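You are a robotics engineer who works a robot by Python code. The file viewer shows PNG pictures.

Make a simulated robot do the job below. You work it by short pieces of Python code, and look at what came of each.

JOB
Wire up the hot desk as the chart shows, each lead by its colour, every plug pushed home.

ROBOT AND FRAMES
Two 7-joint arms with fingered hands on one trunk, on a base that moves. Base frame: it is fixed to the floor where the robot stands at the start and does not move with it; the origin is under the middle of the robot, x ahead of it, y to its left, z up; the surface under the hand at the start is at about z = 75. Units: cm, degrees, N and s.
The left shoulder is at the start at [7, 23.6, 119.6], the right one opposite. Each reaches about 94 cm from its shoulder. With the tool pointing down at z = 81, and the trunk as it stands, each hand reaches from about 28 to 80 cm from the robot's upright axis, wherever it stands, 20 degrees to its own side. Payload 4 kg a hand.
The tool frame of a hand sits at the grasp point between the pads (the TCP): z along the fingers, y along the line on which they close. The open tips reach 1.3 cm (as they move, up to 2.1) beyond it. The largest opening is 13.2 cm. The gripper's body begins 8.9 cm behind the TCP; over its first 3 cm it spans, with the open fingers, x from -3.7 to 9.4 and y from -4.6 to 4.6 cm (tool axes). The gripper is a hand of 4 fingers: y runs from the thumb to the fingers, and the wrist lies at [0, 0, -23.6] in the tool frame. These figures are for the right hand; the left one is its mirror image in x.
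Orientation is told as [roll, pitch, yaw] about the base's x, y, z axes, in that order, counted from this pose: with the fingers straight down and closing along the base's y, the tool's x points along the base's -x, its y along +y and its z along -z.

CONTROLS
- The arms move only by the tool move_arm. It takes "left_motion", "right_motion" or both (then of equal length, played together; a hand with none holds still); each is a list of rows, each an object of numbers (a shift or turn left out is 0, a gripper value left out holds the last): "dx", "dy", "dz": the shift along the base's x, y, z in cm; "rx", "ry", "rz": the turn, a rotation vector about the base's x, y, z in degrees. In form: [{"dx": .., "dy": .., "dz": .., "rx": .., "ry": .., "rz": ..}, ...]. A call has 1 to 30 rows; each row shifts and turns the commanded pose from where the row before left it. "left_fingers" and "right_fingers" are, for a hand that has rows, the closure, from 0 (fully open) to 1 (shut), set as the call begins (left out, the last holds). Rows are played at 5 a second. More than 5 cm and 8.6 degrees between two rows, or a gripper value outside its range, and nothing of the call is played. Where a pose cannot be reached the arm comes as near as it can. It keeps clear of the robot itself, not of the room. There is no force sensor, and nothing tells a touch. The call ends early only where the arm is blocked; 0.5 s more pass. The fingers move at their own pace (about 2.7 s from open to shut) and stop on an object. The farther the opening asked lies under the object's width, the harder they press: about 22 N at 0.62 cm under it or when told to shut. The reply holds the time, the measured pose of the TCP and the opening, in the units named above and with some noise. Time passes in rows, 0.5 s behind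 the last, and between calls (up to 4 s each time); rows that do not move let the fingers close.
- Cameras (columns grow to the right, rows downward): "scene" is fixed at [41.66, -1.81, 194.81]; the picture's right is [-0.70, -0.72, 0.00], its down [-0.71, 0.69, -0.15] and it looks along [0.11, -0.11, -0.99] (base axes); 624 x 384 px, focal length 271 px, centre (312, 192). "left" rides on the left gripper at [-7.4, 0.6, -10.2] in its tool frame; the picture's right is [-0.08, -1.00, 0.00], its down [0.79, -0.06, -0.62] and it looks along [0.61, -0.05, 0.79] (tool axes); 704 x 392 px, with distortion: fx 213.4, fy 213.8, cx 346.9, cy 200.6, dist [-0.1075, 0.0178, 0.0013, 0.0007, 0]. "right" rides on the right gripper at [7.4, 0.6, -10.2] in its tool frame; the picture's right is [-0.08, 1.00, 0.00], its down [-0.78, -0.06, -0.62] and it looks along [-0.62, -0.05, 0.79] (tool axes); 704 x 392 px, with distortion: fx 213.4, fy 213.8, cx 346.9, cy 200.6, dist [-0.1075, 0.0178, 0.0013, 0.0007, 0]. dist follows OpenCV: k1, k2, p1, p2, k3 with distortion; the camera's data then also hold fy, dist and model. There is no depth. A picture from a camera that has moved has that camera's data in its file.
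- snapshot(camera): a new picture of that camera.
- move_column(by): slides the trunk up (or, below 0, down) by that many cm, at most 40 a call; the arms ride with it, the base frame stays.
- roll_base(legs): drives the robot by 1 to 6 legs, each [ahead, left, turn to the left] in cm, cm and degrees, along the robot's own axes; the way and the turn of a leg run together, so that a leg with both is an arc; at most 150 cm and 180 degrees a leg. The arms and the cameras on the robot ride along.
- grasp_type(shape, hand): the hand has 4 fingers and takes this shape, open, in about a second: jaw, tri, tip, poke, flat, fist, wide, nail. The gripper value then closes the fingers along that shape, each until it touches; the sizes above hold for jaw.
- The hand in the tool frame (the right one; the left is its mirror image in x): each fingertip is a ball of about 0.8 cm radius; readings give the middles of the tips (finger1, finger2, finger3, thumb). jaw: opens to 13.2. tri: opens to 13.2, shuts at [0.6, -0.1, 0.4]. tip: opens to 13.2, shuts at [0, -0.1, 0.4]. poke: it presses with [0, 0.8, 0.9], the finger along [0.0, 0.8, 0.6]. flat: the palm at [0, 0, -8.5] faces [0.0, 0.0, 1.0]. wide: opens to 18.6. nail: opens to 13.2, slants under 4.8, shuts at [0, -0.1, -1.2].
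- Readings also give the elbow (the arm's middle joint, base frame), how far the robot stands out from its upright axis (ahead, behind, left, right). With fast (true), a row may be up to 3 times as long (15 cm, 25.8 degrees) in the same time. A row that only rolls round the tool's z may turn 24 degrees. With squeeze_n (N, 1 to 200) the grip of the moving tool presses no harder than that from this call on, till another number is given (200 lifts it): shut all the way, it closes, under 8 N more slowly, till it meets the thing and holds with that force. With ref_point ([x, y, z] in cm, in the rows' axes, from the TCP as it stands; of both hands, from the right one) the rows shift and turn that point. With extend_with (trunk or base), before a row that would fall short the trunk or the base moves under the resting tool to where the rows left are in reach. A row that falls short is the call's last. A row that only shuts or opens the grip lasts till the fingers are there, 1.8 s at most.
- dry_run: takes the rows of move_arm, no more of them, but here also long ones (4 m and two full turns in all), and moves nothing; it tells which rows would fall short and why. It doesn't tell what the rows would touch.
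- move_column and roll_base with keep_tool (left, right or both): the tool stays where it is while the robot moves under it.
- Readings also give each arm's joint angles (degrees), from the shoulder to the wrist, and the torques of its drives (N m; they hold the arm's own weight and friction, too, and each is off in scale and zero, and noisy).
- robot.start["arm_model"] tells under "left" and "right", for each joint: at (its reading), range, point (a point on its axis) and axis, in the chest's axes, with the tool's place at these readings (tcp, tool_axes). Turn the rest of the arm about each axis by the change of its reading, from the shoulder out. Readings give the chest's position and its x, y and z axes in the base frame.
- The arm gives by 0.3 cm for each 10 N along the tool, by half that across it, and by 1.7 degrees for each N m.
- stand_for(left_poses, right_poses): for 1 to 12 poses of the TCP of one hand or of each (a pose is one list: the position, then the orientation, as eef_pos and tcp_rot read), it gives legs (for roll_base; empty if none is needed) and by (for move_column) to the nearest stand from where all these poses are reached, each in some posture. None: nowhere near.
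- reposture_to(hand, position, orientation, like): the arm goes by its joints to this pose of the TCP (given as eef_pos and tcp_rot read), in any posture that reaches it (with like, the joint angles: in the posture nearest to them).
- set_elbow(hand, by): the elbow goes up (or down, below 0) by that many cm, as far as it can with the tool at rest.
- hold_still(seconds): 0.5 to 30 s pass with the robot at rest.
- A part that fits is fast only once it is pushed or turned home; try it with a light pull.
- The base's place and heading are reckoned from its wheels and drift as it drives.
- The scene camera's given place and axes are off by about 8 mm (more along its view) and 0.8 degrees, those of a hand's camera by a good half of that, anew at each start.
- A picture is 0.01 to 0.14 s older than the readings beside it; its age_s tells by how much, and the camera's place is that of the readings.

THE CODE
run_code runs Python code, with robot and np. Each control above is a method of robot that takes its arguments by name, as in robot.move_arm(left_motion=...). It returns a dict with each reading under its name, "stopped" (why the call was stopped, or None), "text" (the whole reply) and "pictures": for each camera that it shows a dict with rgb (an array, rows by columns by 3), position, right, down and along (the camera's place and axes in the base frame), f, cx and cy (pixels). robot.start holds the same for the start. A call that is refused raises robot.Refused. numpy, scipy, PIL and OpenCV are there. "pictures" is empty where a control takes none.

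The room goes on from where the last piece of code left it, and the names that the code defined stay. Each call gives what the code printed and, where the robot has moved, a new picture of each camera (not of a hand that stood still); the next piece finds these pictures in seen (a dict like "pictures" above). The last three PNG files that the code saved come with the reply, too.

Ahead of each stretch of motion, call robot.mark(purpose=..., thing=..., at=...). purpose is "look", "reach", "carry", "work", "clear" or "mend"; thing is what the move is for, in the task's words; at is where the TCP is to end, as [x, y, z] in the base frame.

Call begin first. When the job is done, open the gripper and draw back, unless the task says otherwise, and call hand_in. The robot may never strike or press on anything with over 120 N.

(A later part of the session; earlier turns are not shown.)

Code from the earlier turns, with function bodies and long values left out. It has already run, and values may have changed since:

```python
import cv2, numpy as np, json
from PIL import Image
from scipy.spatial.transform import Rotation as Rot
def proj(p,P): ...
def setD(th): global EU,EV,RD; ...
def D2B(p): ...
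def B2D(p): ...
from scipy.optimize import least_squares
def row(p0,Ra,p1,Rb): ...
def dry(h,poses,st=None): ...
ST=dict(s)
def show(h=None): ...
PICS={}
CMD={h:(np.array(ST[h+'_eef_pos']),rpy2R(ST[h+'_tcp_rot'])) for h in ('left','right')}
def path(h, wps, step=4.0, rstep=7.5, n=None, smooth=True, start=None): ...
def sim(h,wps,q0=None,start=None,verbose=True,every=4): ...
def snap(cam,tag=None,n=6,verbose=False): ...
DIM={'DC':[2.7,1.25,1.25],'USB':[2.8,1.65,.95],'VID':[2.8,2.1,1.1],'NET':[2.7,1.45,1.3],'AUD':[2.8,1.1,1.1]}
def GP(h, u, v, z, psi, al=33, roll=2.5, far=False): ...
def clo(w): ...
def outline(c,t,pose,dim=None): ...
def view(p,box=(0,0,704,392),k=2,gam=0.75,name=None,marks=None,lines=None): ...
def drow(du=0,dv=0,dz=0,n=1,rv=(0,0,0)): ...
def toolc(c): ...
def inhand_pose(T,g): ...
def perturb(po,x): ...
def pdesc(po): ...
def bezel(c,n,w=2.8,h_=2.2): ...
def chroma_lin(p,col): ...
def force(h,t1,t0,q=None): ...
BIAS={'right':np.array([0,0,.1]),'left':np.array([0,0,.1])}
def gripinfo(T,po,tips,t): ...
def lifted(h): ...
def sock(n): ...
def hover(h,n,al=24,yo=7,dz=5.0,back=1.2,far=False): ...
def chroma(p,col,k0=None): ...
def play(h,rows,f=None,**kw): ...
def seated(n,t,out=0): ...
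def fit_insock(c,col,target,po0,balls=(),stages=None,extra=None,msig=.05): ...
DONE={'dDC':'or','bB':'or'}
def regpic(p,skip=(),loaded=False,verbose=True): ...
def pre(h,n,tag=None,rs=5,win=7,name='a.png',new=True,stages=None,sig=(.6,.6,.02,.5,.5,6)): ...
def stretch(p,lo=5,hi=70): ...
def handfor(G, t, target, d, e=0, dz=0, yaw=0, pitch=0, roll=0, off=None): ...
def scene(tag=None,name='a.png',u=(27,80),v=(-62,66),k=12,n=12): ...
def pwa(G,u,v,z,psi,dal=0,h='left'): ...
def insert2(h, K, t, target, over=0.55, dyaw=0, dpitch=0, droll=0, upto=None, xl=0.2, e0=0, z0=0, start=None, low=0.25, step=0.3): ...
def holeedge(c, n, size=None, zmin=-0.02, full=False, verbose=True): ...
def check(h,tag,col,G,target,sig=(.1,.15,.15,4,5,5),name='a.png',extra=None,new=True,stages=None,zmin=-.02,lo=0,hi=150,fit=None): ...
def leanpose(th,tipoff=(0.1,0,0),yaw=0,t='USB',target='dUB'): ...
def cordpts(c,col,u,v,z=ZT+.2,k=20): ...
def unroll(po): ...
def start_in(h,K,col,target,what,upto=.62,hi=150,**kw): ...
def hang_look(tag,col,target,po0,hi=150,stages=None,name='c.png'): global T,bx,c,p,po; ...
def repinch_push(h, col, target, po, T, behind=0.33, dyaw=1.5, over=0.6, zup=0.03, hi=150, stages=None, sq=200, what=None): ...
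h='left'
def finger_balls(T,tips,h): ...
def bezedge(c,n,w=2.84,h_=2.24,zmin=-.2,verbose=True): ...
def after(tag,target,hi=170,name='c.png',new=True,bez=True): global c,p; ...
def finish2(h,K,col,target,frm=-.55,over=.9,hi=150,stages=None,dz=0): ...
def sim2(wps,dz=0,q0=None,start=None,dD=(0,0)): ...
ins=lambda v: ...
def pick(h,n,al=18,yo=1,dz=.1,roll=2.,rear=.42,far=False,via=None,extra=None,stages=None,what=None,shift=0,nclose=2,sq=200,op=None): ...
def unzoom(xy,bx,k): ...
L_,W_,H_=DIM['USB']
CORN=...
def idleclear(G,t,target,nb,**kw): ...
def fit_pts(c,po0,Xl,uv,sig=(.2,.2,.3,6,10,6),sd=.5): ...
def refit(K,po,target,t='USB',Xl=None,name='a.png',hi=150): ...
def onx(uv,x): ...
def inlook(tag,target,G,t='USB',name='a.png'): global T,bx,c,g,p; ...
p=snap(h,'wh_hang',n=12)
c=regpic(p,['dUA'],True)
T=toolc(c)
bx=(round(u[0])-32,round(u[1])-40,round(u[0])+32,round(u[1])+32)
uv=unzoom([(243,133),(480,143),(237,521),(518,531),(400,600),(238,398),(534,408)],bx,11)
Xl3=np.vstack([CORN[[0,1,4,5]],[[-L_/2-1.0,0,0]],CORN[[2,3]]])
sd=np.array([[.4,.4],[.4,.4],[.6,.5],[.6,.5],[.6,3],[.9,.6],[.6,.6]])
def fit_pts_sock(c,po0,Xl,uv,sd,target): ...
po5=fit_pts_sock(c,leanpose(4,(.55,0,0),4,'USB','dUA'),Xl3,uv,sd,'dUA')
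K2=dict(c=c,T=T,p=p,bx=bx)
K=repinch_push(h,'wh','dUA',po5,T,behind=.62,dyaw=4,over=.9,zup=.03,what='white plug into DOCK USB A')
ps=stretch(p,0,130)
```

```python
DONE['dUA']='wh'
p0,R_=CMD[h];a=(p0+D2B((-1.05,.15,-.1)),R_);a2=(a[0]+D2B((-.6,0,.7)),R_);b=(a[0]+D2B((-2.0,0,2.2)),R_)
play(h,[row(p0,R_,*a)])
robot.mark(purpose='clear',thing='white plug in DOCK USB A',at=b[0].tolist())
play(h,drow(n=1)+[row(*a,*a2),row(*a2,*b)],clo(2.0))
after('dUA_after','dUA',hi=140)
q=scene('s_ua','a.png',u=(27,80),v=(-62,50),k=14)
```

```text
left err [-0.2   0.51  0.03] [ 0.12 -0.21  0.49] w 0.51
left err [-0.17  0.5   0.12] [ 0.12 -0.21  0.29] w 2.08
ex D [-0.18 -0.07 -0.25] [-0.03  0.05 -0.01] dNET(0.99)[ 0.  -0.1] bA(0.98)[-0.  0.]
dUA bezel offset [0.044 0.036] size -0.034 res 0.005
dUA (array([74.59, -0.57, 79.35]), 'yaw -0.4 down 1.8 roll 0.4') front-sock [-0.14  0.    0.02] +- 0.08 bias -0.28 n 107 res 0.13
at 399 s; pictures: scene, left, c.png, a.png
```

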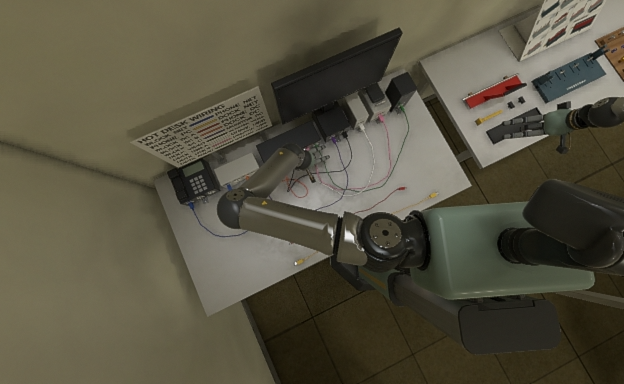

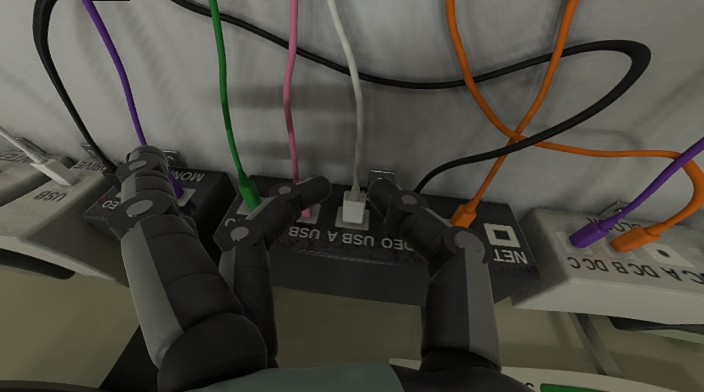

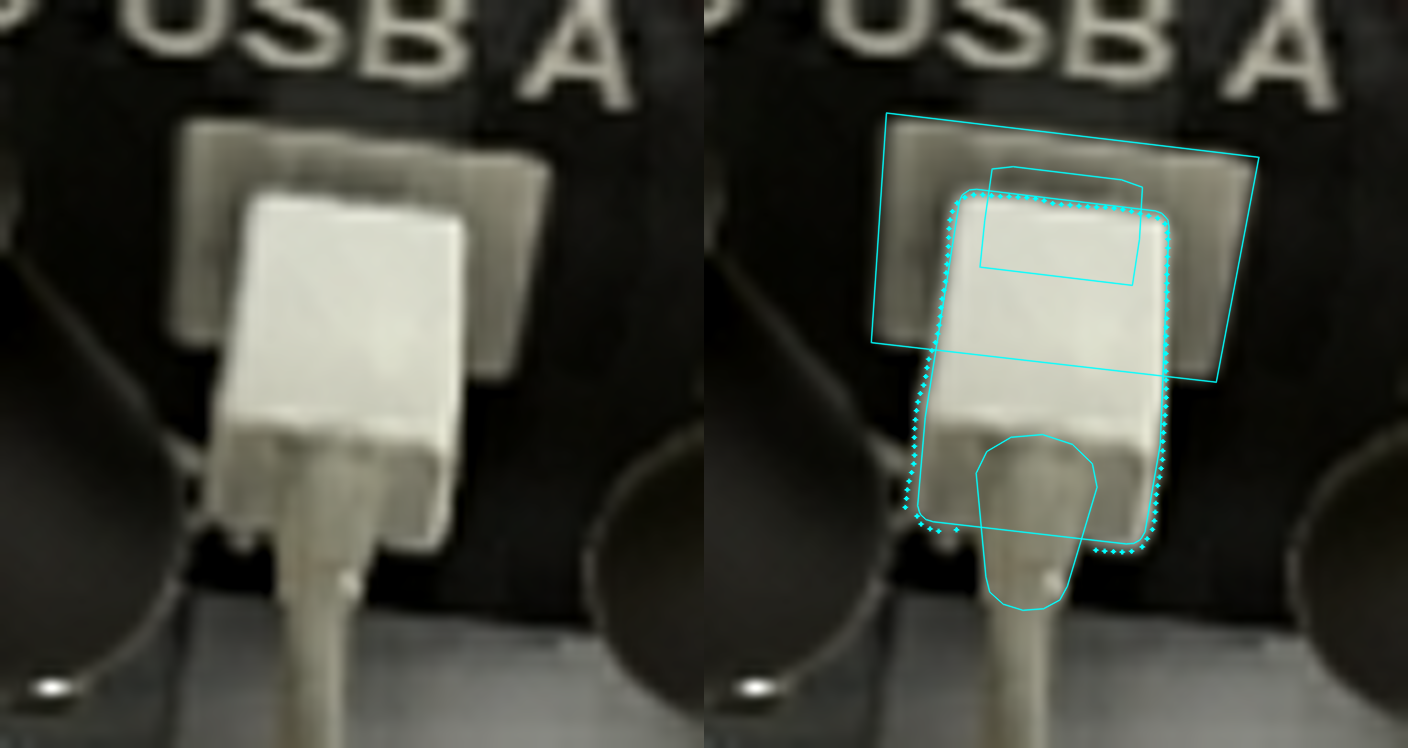

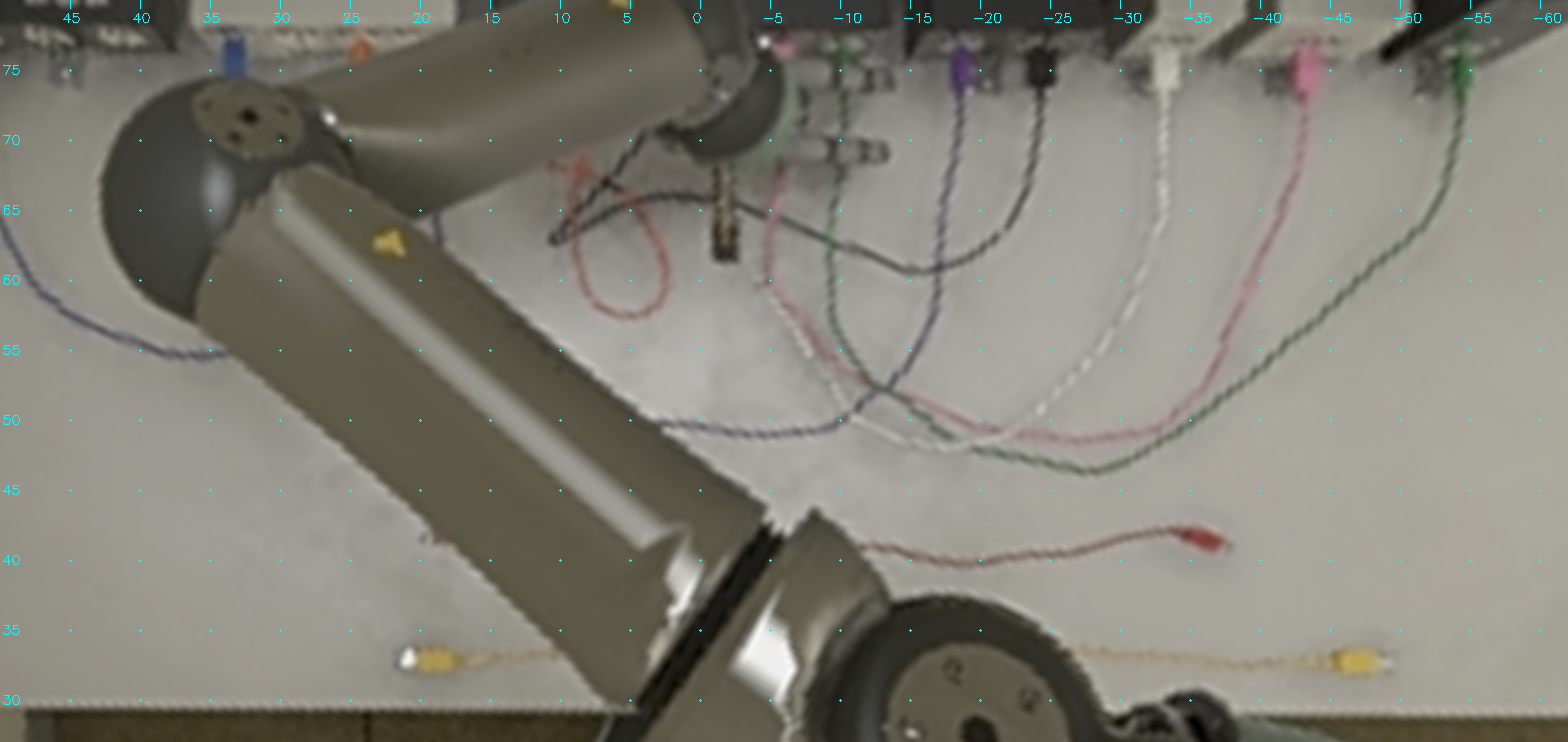

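```python
n='redL';hv=hover(h,n,al=18,yo=0,dz=4.2);hv=(hv[0]-BIAS[h],hv[1])
wps=[GP(h,65,0,85,5,14),GP(h,57,4,85.5,38,18),GP(h,47,12,83,76,18),hv]
print(dry(h,wps,ST)['text'][:30]);sim(h,wps,every=5)
rows=path(h,wps,step=4,rstep=7.5);print(len(rows))
robot.mark(purpose='reach',thing='red plug',at=hv[0].tolist())
play(h,rows);show(h)
c=pre(h,'redL',rs=8,win=7)
```

```text
every row is in reach
left fin
0 [  68.   78. -109.  118.  -44.  -30.   53.] 0.0 [ 53.  25. 130.]
5 [  64.   79. -112.  135.  -60.  -53.  109.] 0.0 [ 52.  25. 129.]
10 [  55.   84. -118.  135.  -55.  -57.  142.] 0.0 [ 49.  28. 130.]
12 [  47.   87. -124.  131.  -34.  -57.  139.] 0.0 [ 47.  29. 130.]
13
left err [0.01 0.86 0.16] [0.31 0.22 0.34] w 2.04
left D [41.68 16.41 80.26] rpy [2.4, 18.3, -107.1] w 2.04 q [42.0, 88.0, -119.4, 129.9, -31.5, -55.8, 135.6] el [ 47.  29. 131.]
ex D [-0.03  0.19 -0.12] [-0.01  0.04  0.06] bA(0.98)[ 0. -0.] pDC(0.23)[-1.1  1.8] pPC(0.29)[-2.4  1.3]
bias [0.01 0.73 0.24]
plug x [ 0.02  0.03 -0.    0.01  0.03  3.37  0.4 ] +- [0.03 0.01 0.02 0.49 0.49 0.56 0.09] n 94 res 0.11
redL [41.79 18.06 93.39]
at 402 s; pictures: scene, left, a.png
```

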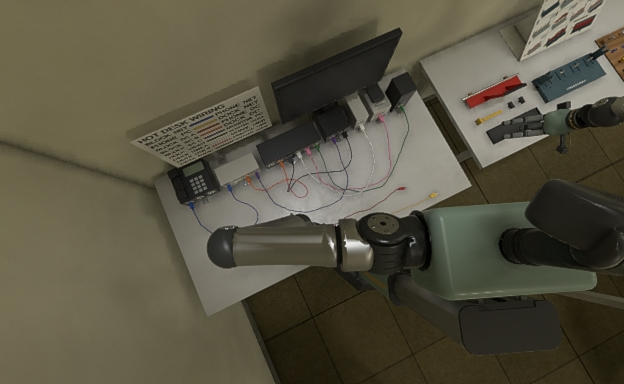

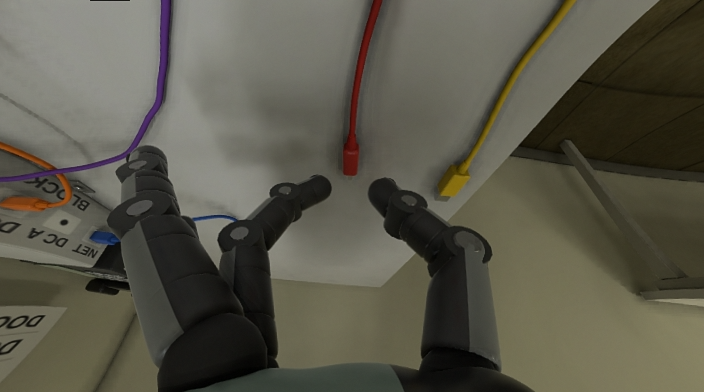

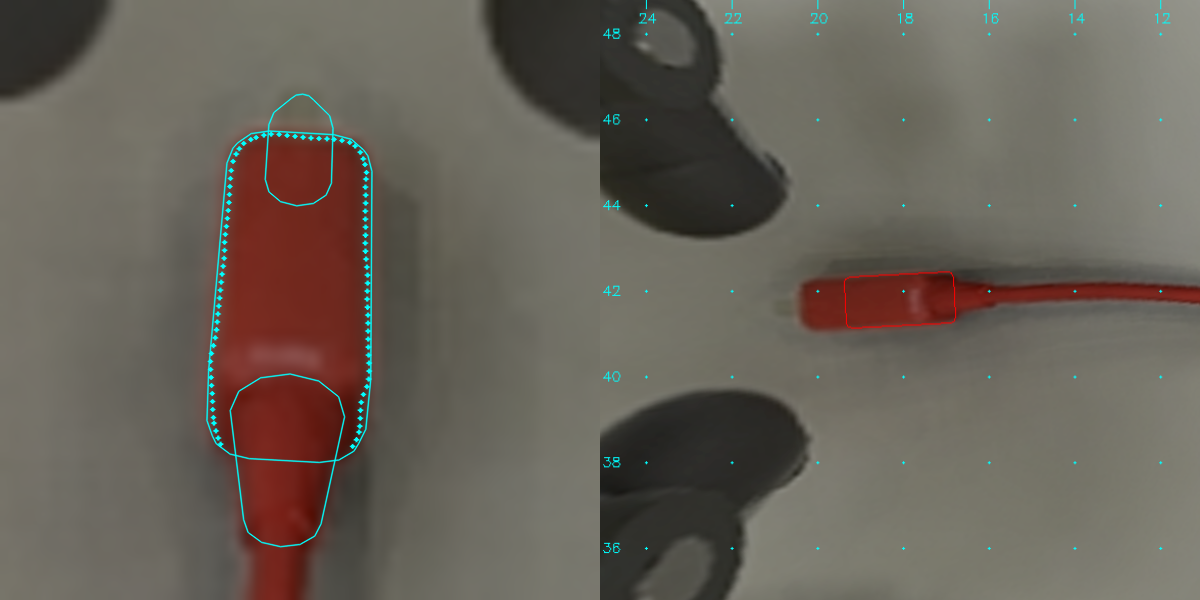

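```python
print(cordpts(c,'pur',(48,60),[12,14,16,18]))
G=pick(h,'redL',al=18,yo=0,dz=-.08,roll=2.5,rear=.55,what='red plug',sq=5,shift=-.2)
```

```text
[[53.81 12.    0.55 41.65]
 [55.31 14.    0.55 41.12]
 [57.71 16.    0.55 40.69]
 [59.9  18.    0.2  37.74]]
left err [-0.24  0.67  0.49] [0.57 0.64 0.1 ] w 2.08
force [ -0.2  -0.9 -14.3]
left err [-0.39  0.64  0.47] [0.45 1.01 0.22] w 0.77
[[-2.24, 8.84, -0.19], [0.04, 1.07, 0.56], [2.29, 8.74, -0.17], [-0.02, -1.46, 0.31]] force [  2.9   1.3 -15.3]
ex D [-0.33 -0.08  0.27] [ 0.01 -0.01  0.02] pDC(0.45)[ 0.4 -0.3] pPC(0.99)[0. 0.]
lag [-0.34 -0.08  0.27]
plug x [ 0.05 -0.1   0.05  0.65 -0.03 -1.32  0.22] +- [0.06 0.01 0.04 2.82 1.55 0.68 0.14] n 64 res 0.08
(array([41.65, 18.1 , 75.75]), 'yaw 92.1 down -0.0 roll 0.7') half height 0.6
tips in plug frame (from front) [array([-2.  , -1.08,  0.38]), array([-2.2 ,  1.46,  0.49]), array([ 0.26, -7.63,  1.48]), array([-4.1 , -7.8 ,  0.03])]
at 405 s; pictures: scene, left, a.png
```

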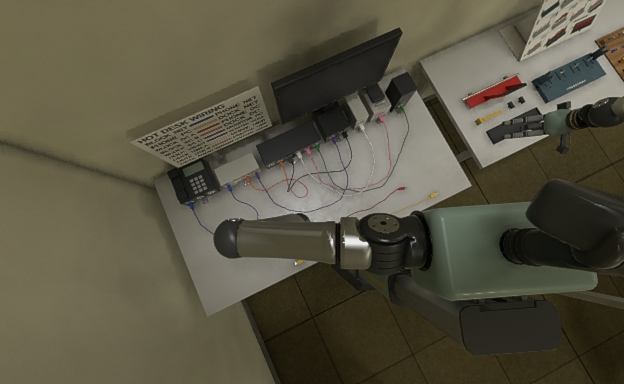

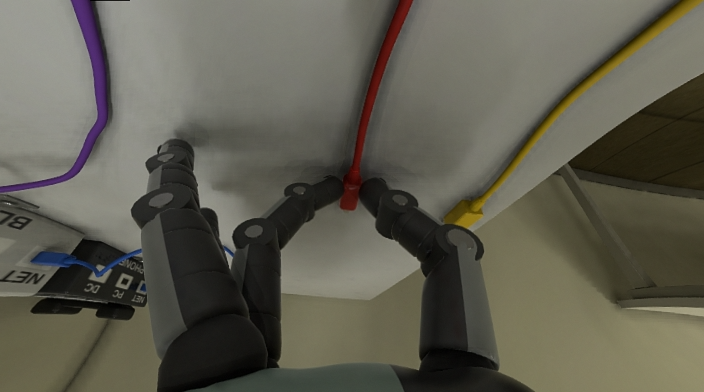

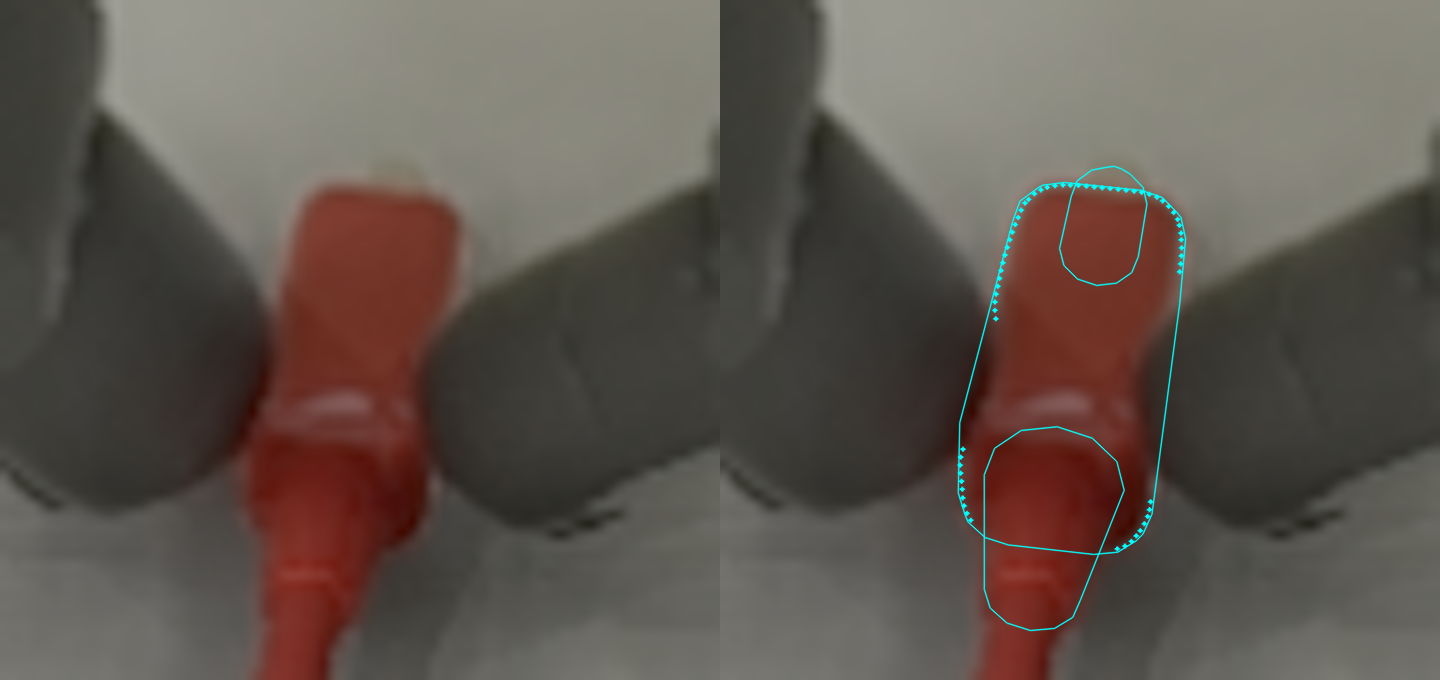

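```python
T_=toolc(regpic(PICS['redL_shut'],loaded=True,verbose=False));po_=unroll(inhand_pose(T_,G));G=(G[0],T_[1].T@po_[1])
BIAS[h]=D2B((-.05,.55,.25))
pp=handfor(G,'DC','pDC',-.8,yaw=-3,roll=-4.5);r0,st=lifted(h)
w=[pwa(G,47,27,80,64,0),pwa(G,57,37.5,81.8,24,0),pwa(G,66,41,81.2,0,0),(pp[0]+D2B((-1.8,0,.5)),pp[1]),pp]
print(dry(h,[st]+w+[(pp[0]+D2B((3,0,0)),pp[1])],ST)['text'][:30]);sim(h,[st]+w,every=5)
rows=r0+path(h,w,step=2.8,start=st);print(len(rows))
robot.mark(purpose='carry',thing='red plug to PHONE DC',at=pp[0].tolist())
play(h,rows);show(h);print(ST[h+'_fingertips'])
K=check(h,'pDC_1','red',G,'pDC')
```

```text
every row is in reach
left fin
0 [  41.   87. -120.  125.  -25.  -52.  128.] 0.0 [ 47.  29. 131.]
5 [  38.  104. -119.  116.   -1.  -31.   67.] 0.0 [ 41.  31. 139.]
10 [  36.  103. -113.   93.    3.   -1.   33.] 0.0 [ 41.  31. 139.]
14 [  37.   85. -108.   55.   -1.   29.   22.] 0.0 [ 48.  28. 130.]
18
left err [-0.19  0.69  0.26] [ 0.29 -0.27  0.24] w 0.71
left D [72.1  41.52 80.15] rpy [6.1, 18.5, 162.1] w 0.71 q [36.8, 86.7, -107.1, 56.9, -0.3, 28.6, 21.8] el [ 47.  28. 130.]
[[-2.39, 9.21, -0.29], [0.04, 1.07, 0.56], [2.25, 9.14, -0.38], [0.04, -1.34, 0.45]]
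ex D [-0.   -0.04  0.07] [-0.03 -0.02  0.01] dNET(0.98)[-0.  0.] bA(0.52)[-0.7  0.5] pDC(0.90)[ 0.2 -0.1] pPC(0.02)[-5.2  3.8]
pDC hole offset [-0.004 -0.026] res 0.002 
lag [-0.   -0.03  0.1 ]
plug x [ 0.01 -0.02 -0.05  0.63 -0.4   1.06  0.21] +- [0.09 0.01 0.07 3.   1.84 0.76 0.16] n 58 res 0.06
(array([73.22, 41.21, 79.34]), 'yaw -1.9 down -0.6 roll -3.4') front-sock [-1.78  0.05  0.07] tip-sock [-0.78  0.02  0.08]
idle tip [74.01 32.3  82.21] clear when home -0.27
tips in plug frame (from front) [array([-2.03, -1.05,  0.43]), array([-2.08,  1.37,  0.44])]
at 409 s; pictures: scene, left, a.png
```

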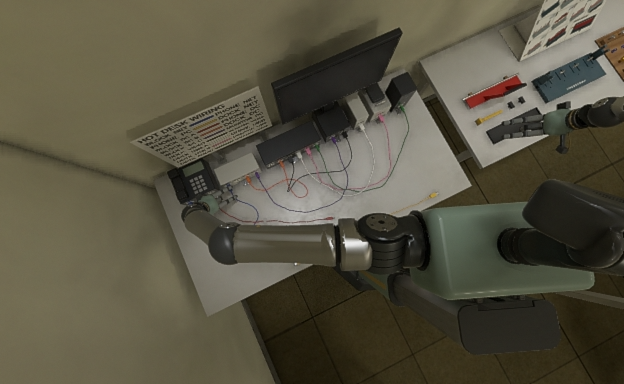

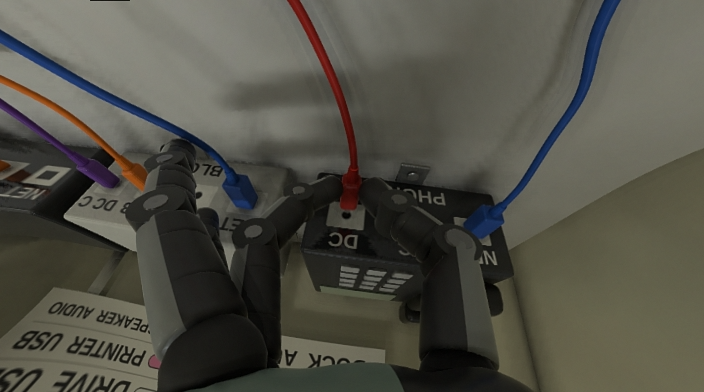

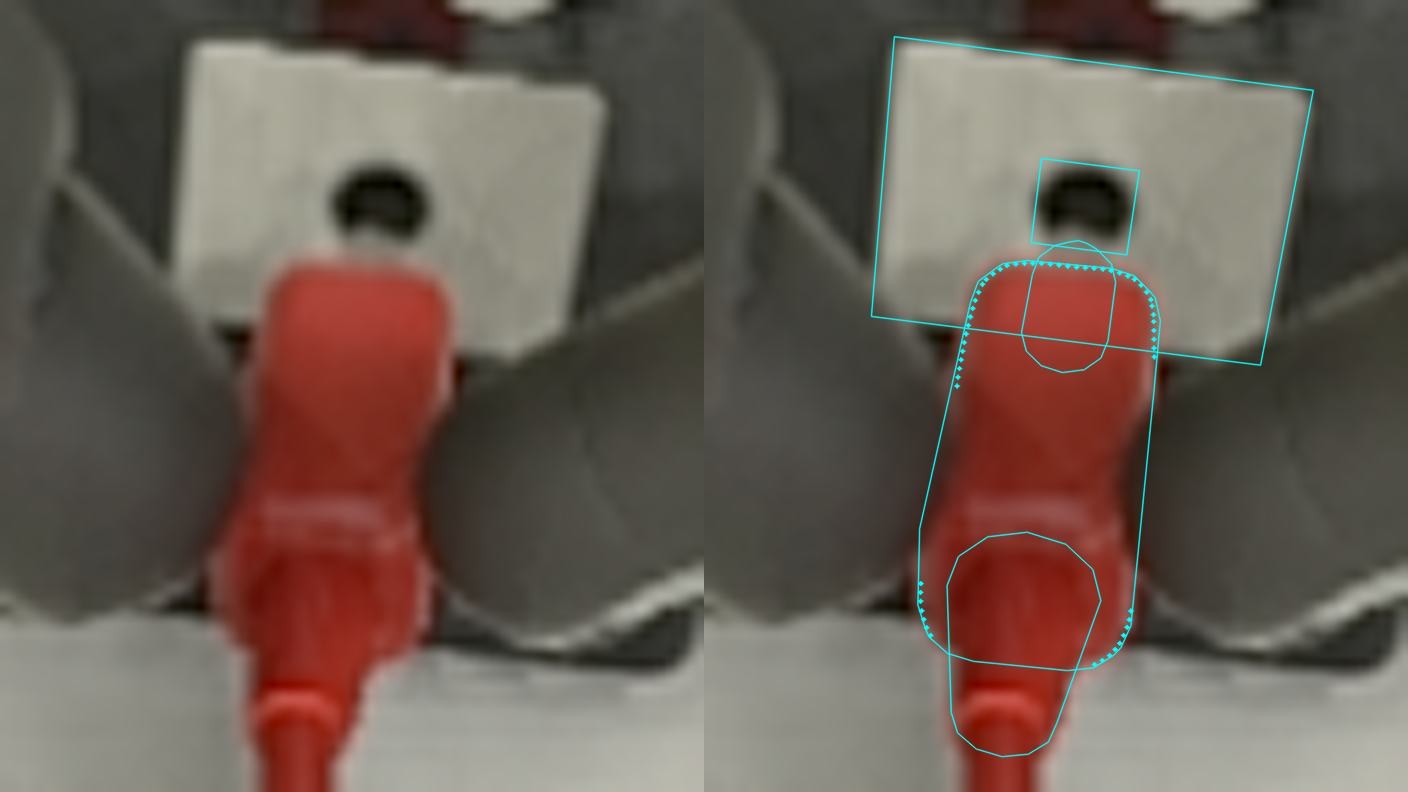

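```python
rows,e=insert2(h,K,'DC','pDC',upto=-.25,z0=-.04,dyaw=-.5)
play(h,rows)
K=check(h,'pDC_2','red',K['G'],'pDC',sig=(.06,.1,.1,2,3,5),zmin=.1)
```

```text
left err [-0.13  0.52  0.3 ] [ 0.39 -0.17  0.37] w 0.71
ex D [-0.05 -0.09  0.02] [-0.03 -0.01 -0.01] dNET(0.98)[-0.  0.] bA(0.36)[0.6 0.4] pDC(0.80)[0.9 0. ] pPC(0.26)[-4.9  4. ]
pDC hole offset [-0.052 -0.045] res 0.002 
lag [-0.05 -0.04  0.07]
plug x [ 0.    0.   -0.01  0.09 -0.35  0.    0.19] +- [0.05 0.01 0.04 1.8  1.52 0.62 0.15] n 59 res 0.07
(array([73.71, 41.21, 79.18]), 'yaw -2.3 down -0.8 roll -3.4') front-sock [-1.29  0.04 -0.09] tip-sock [-0.3   0.   -0.07]
idle tip [74.44 32.29 82.07] clear when home -0.2
tips in plug frame (from front) [array([-2.03, -1.05,  0.45]), array([-2.08,  1.36,  0.45])]
at 410 s; pictures: scene, left, a.png
```

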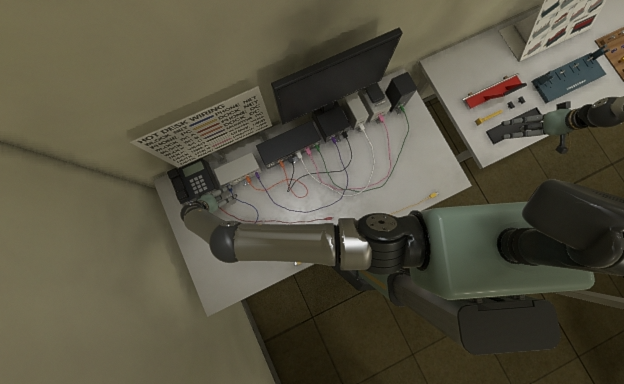

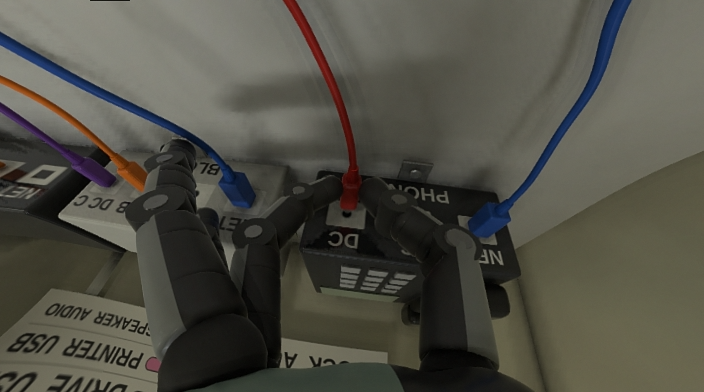

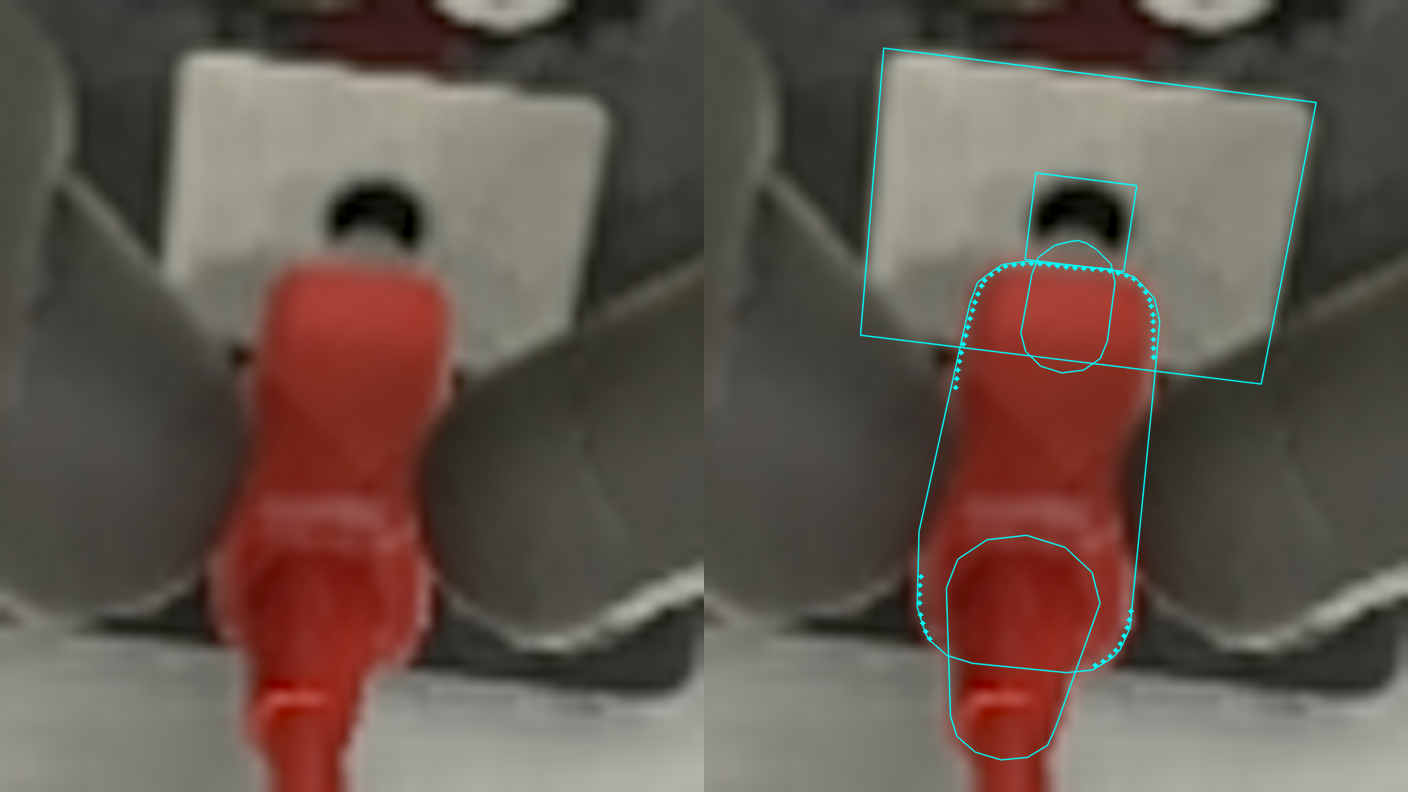

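```python
start_in(h,K,'red','pDC','red plug into PHONE DC',upto=.62,z0=-.01,e0=0.0)
```

```text
left err [-0.19  0.61  0.31] [ 0.39 -0.17  0.37] w 0.64
entry force [ 2.1 -0.  -1.4] lag [-0.06  0.09  0.01] [[-2.39, 9.21, -0.29], [0.02, 1.05, 0.49], [2.25, 9.14, -0.38], [0.04, -1.34, 0.45]]
ex D [-0.16 -0.15  0.1 ] [-0.01 -0.   -0.  ] dNET(0.97)[-0.  0.] bA(0.32)[ 0.4 -0.8] pPC(0.33)[ 1.5 -0.4]
lag [-0.11 -0.11  0.03]
if no slip: front [-0.5  -0.1   0.02]
pDC (array([74.27, 41.05, 78.97]), 'yaw -1.0 down -8.2 roll 1.4') front-sock [-0.74 -0.09 -0.13] +- 0.14 bias 0.28 n 63 res 0.3
tips in plug frame (from front) [array([-1.74, -0.93,  0.97]), array([-1.72,  1.45,  0.71]), array([ 0.27, -8.81,  3.22]), array([-4.28, -8.97,  2.33])]
at 411 s; pictures: scene, left, a.png
```

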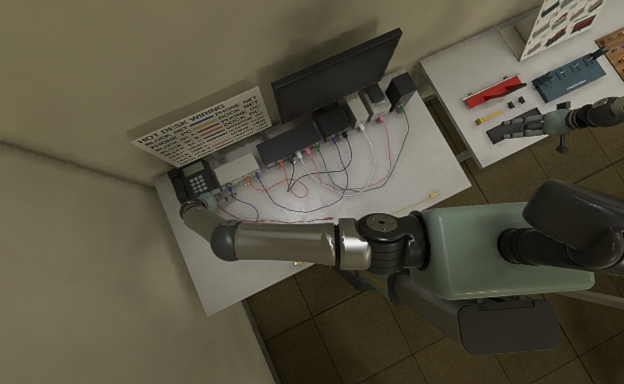

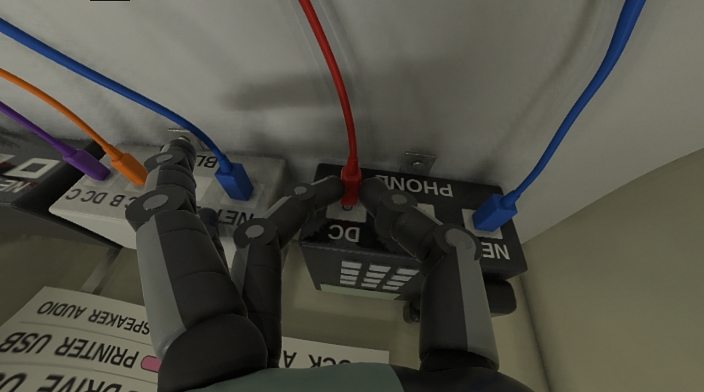

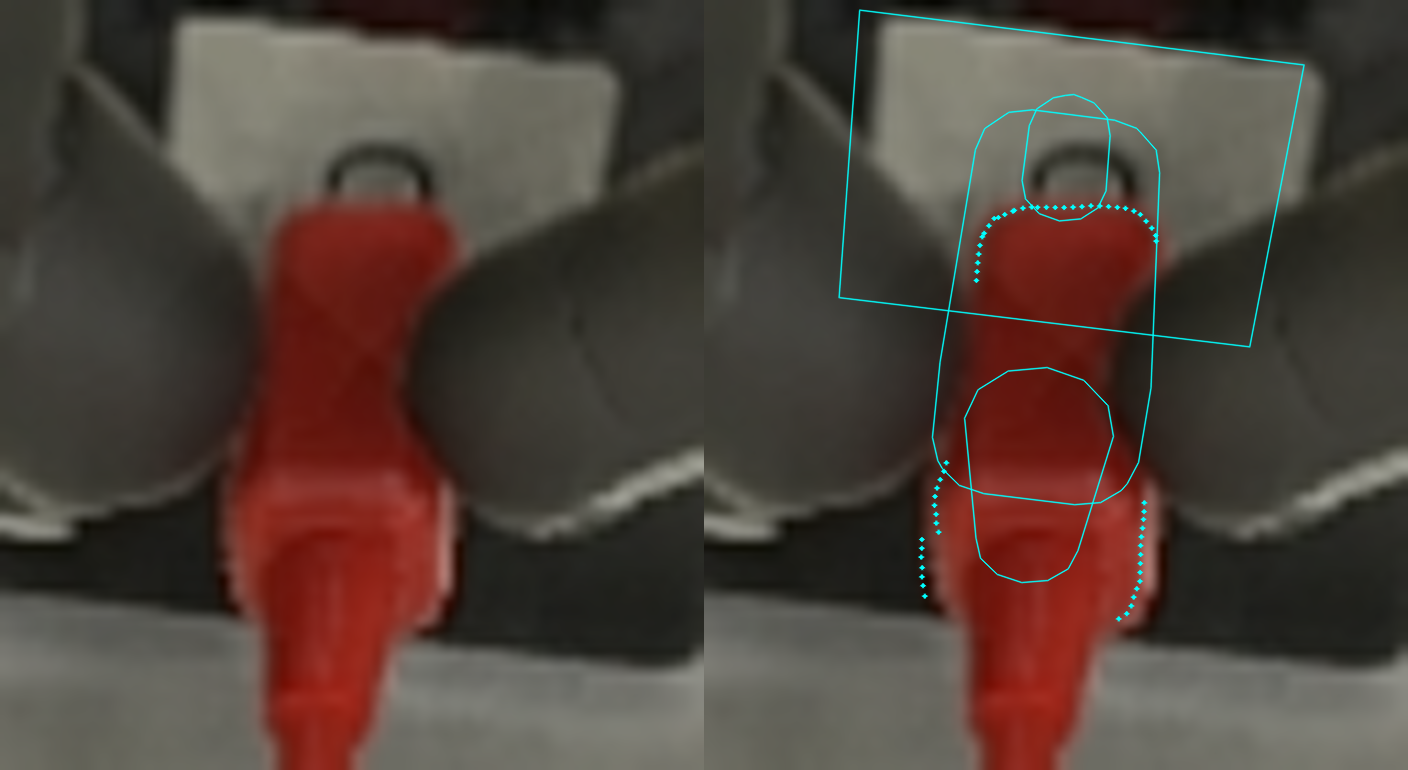

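```python
robot.mark(purpose='work',thing='red plug into PHONE DC',at=(CMD[h][0]+D2B((-1.3,-.1,-.8))).tolist())
play(h,drow(du=-.1,dz=.1)+drow(du=-.25)+drow(du=-.5,dz=-.35,rv=(-.8,0,0))+drow(du=-.5,dz=-.5,rv=(-.8,0,0)),clo(2.0))
hang_look('pDC_hang','red','pDC',leanpose(9,(.27,0,0),-1,'DC','pDC'))
o=holeedge(c,'pDC',zmin=.05)
print([B2D(T[0]+T[1]@p['tips'][i]).round(2) for i in range(4)])
```

```text
left err [-0.26  0.65  0.29] [ 0.28 -0.27  0.51] w 2.07
ex D [-0.02  0.05  0.03] [ 0.03  0.   -0.03] dNET(0.97)[-0.  -0.1] bA(0.98)[0.  0.1] pPC(0.35)[1.2 3.1]
lag [-0.07  0.6   0.28]
pDC (array([74.82, 40.86, 79.04]), 'yaw 8.4 down -8.9 roll -13.7') front-sock [-0.21 -0.07 -0.05] +- 0.22 bias 0.45 n 47 res 0.07
tips in plug frame (from front) [array([-3.83, -0.99,  0.46]), array([-3.24,  2.82, -0.08])]
pDC hole offset [-0.023 -0.002] res 0.004 
[array([69.4 , 31.32, 81.14]), array([72.4, 39.5, 79.1]), array([73.67, 31.35, 82.56]), array([72.5 , 43.36, 78.65])]
at 413 s; pictures: scene, left, c.png
```

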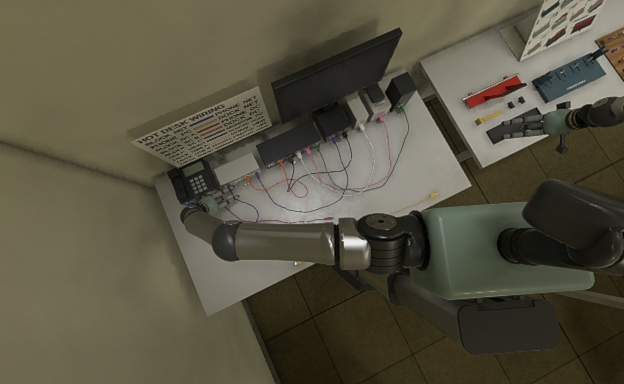

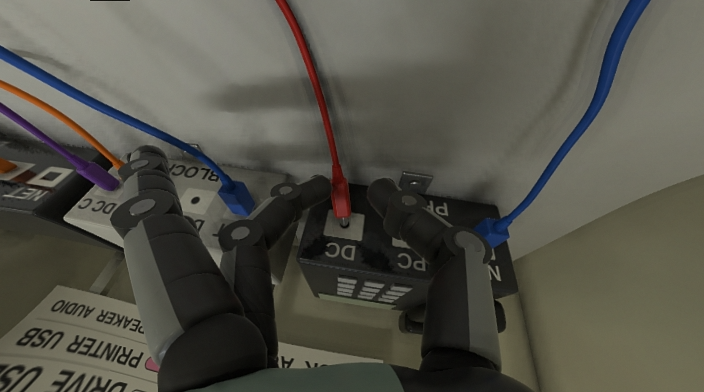

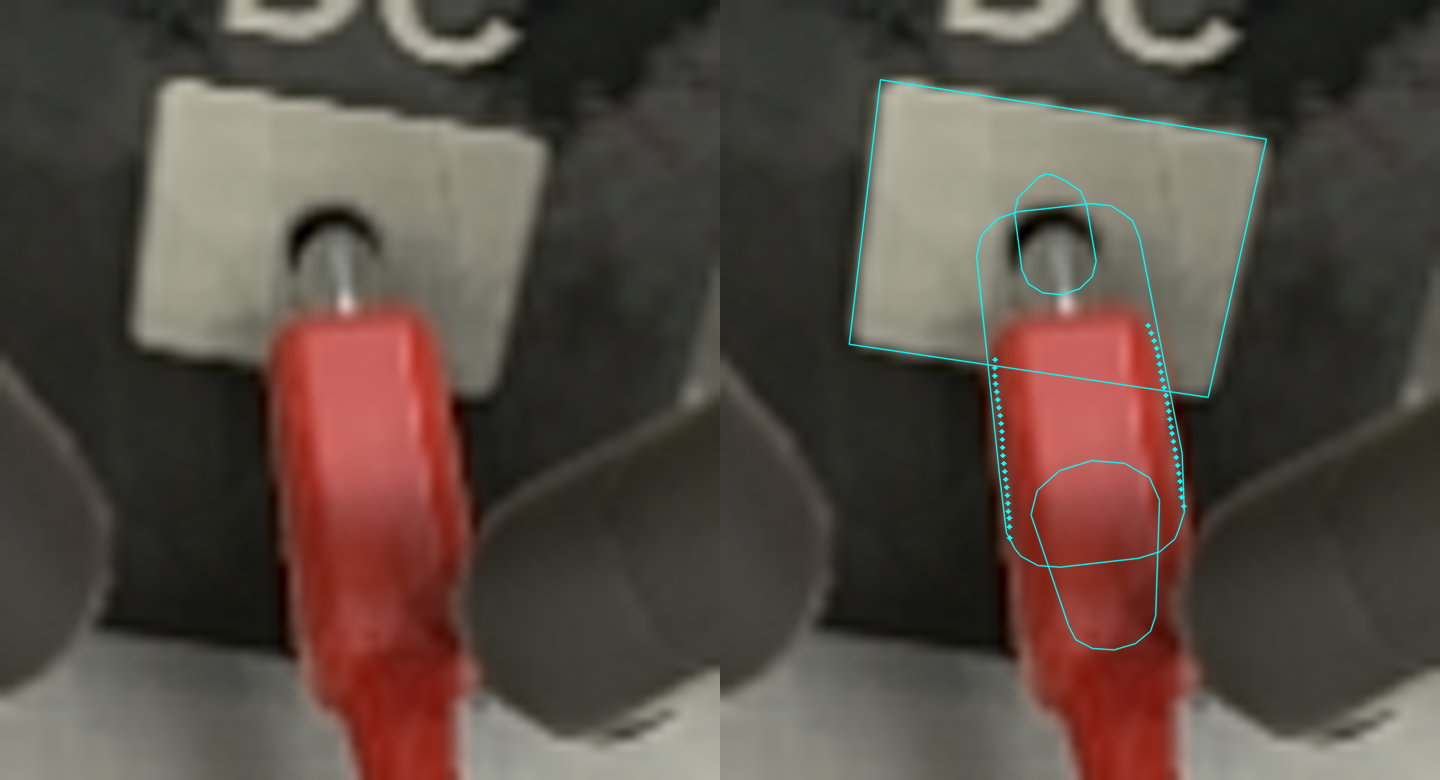

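```python
def fit_free(c,col,po0,balls,target,stages=None):
    return fit_insock(c,col,target,po0,balls,stages=stages,msig=.08)
A=chroma(c,'red');B=chroma_lin(c,'red');stg=[(A,5,-1,4),(A,3,-1,4),(A,2,-1,4),(B,1.2,-1,2),(B,1.,-1,2)]
ims=[];res=[]
for th,d in[(18,.05),(28,.15),(36,.2)]:
    po_,m=fit_free(c,'red',leanpose(th,(d,0,-.02),10,'DC','pDC'),finger_balls(T,p['tips'],h),'pDC',stages=stg);res.append(po_)
    print('  tip',(B2D(po_[0]+po_[1][:,0]*2.275)-sock('pDC')).round(2),'rear',B2D(po_[0]-po_[1][:,0]*1.275).round(2))
    u=proj(c,po_[0]);bx=(round(u[0])-24,round(u[1])-42,round(u[0])+24,round(u[1])+36)
    ims.append(view(stretch(p,0,150),bx,10,gam=.8,lines=outline(c,'DC',po_),marks=m))
Image.fromarray(np.hstack([view(stretch(p,0,150),bx,10,gam=.8)]+ims)).save('a.png')
```

```text
pDC (array([74.22, 40.63, 78.45]), 'yaw 11.4 down -20.4 roll -10.0') front-sock [-0.89 -0.25 -0.39] +- 0.14 bias 0.3 n 94 res 0.11
  tip [ 0.03 -0.06 -0.04] rear [73.04 40.4  78.01]
pDC (array([74.43, 40.61, 78.3 ]), 'yaw 13.2 down -25.9 roll -9.2') front-sock [-0.73 -0.24 -0.43] +- 0.11 bias 0.23 n 94 res 0.15
  tip [ 0.15 -0.04  0.  ] rear [73.32 40.35 77.74]
pDC (array([74.64, 40.59, 78.17]), 'yaw 15.0 down -31.2 roll -8.0') front-sock [-0.58 -0.24 -0.46] +- 0.08 bias 0.21 n 93 res 0.17
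  tip [ 0.24 -0.02  0.06] rear [73.59 40.31 77.51]
at 413 s; pictures: a.png
```

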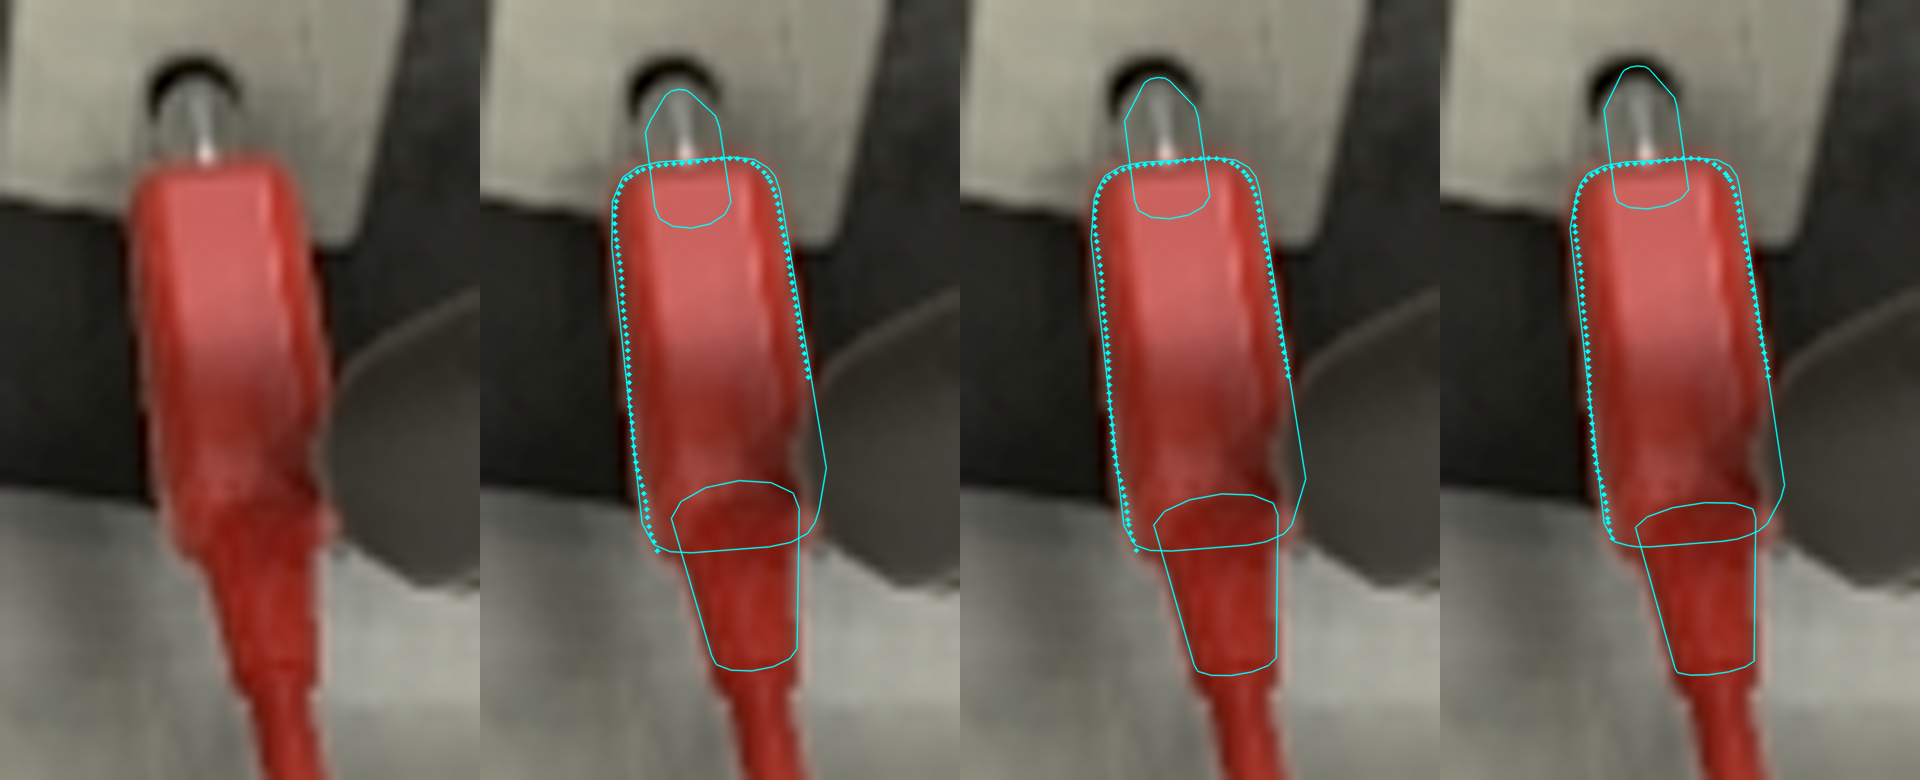

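```python
poh=((res[0][0]*.4+res[1][0]*.6),res[1][1]@Rot.from_euler('y',2,degrees=True).as_matrix());poh=unroll(poh);print(pdesc(poh))
c_h1=c;p_h1=p;T_h1=T;off=CMD[h][0]-T[0];print(B2D(off))
def hand_on(po,al,roll,yaw,x=-.75,z=0):
    # hand pose (true) pinching plug po at x along it
    R0=np.array([[1.,0,0],[0,-1,0],[0,0,-1]])
    R=po[1]@Rot.from_euler('XZY',[roll,yaw,-al],degrees=True).as_matrix()@R0
    return po[0]+po[1]@[x,0,z]-R@np.array([0,-.05,.45]),R
cord=np.array([(72.4,33.2,79.25),(71.4,32.9,79.15),(70.5,32.4,79),(69.5,31.6,78.7),(68.5,30.8,78.3),(66,29,77)])
def dbox(x,n,t):
    s_=sock(n);lo=s_+[-DIM[t][0],-DIM[t][1]/2,-DIM[t][2]/2];hi=s_+[0,DIM[t][1]/2,DIM[t][2]/2];return np.linalg.norm(x-np.clip(x,lo,hi))
print((RD.T@T[1]).round(2))
for al,roll,yaw in[(10,-15,-5),(10,-20,-8),(6,-20,-8)]:
    P_,R_=hand_on(poh,al,roll,yaw);print(al,roll,yaw,(RD.T@R_)[:,2].round(2),(RD.T@R_)[:,1].round(2))
    for y,z in((10.1,-1.1),(9,-.25),(7.8,.4)):
        a_=B2D(P_+R_@[2.3,y,z]);b_=B2D(P_+R_@[-2.3,y,z]);print('   far',a_.round(1),round(dbox(a_,'bNET','NET'),2),'near',b_.round(1),round(np.linalg.norm(cord-b_,axis=1).min(),2))
```

```text
(array([74.35, 40.62, 78.36]), 'yaw 12.9 down -23.9 roll -0.0')
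[ 0.0749554  -0.59559847 -0.28092252]
[[ 0.95 -0.04  0.32]
 [ 0.01 -0.99 -0.13]
 [ 0.32  0.13 -0.94]]
10 -15 -5 [ 0.59 -0.14 -0.8 ] [ 0.03 -0.98  0.2 ]
   far [75.  31.1 82.6] 3.04 near [71.3 30.4 80. ] 2.36
   far [75.4 32.  81.7] 1.86 near [71.7 31.4 79.1] 1.56
   far [75.8 33.1 81. ] 1.05 near [72.1 32.5 78.4] 1.13
10 -20 -8 [ 0.6  -0.23 -0.77] [-0.05 -0.97  0.25]
   far [74.1 31.3 83.2] 3.45 near [70.4 30.8 80.5] 2.15
   far [74.6 32.1 82.2] 2.33 near [71.  31.6 79.5] 1.05
   far [75.1 33.2 81.4] 1.5 near [71.4 32.6 78.7] 0.49
6 -20 -8 [ 0.54 -0.24 -0.81] [-0.05 -0.97  0.25]
   far [74.3 31.3 83.1] 3.4 near [70.4 30.8 80.7] 2.29
   far [74.8 32.1 82.1] 2.23 near [70.9 31.7 79.7] 1.08
   far [75.2 33.1 81.3] 1.38 near [71.3 32.7 78.9] 0.37
at 413 s; pictures: none, as the robot has not moved
```

```python
P_,R_=hand_on(poh,10,-15,-6);dR=R_@T[1].T;tgt=(P_+off,dR@CMD[h][1]);p0,Rc=CMD[h]
d=B2D(tgt[0]-p0);print(d.round(2),Rot.from_matrix(dR).magnitude()*57.3)
rv=Rot.from_matrix(dR).as_rotvec()
P=[(p0,Rc)]+[(p0+D2B(d*np.array(f_)),Rot.from_rotvec(rv*g_).as_matrix()@Rc) for f_,g_ in[((0,.85,0),.35),((.45,1,.5),.7),((1,1,1),1)]]
robot.mark(purpose='mend',thing='red plug at PHONE DC',at=tgt[0].tolist())
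play(h,[row(*x,*y) for x,y in zip(P[:-1],P[1:])])
p=snap(h,'pDC_hang2',n=10);c=regpic(p,['pDC'],True);o=bezedge(c,'pDC');c['position']=c['position']-D2B((0,o[0],o[1]));T=toolc(c)
A=chroma(c,'red');B=chroma_lin(c,'red');stg=[(A,5,-1,4),(A,3,-1,4),(A,2,-1,4),(B,1.2,-1,2),(B,1.,-1,2)]
po_,m=fit_insock(c,'red','pDC',poh,finger_balls(T,p['tips'],h),stages=stg,msig=.08)
gripinfo(T,unroll(po_),[p['tips'][1],p['tips'][3]],'DC')
u=proj(c,po_[0]);bx=(round(u[0])-32,round(u[1])-36,round(u[0])+32,round(u[1])+40);ps=stretch(p,0,150)
Image.fromarray(np.hstack([view(ps,bx,10,gam=.8),view(ps,bx,10,gam=.8,lines=outline(c,'DC',poh)+[bezel(c,'pDC')]),view(ps,bx,10,gam=.8,lines=outline(c,'DC',po_),marks=m)])).save('a.png')
```

```text
[ 1.1  -0.91 -0.95] 18.337830431962207
left err [-0.05  0.73  0.48] [ 0.01 -0.31  0.49] w 2.03
ex D [0.06 0.03 0.13] [0.01 0.01 0.01] bA(0.97)[ 0. -0.] pPC(0.38)[ 5.8 -0.7]
pDC bezel offset [-0.05  -0.003] size -0.017 res 0.003
pDC (array([74.51, 40.64, 78.24]), 'yaw 14.3 down -28.4 roll -10.7') front-sock [-0.68 -0.2  -0.45] +- 0.13 bias 0.13 n 117 res 0.08
tips in plug frame (from front) [array([-2.18, -1.77,  0.72]), array([-1.81,  1.96, -0.3 ])]
at 414 s; pictures: scene, left, a.png
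```

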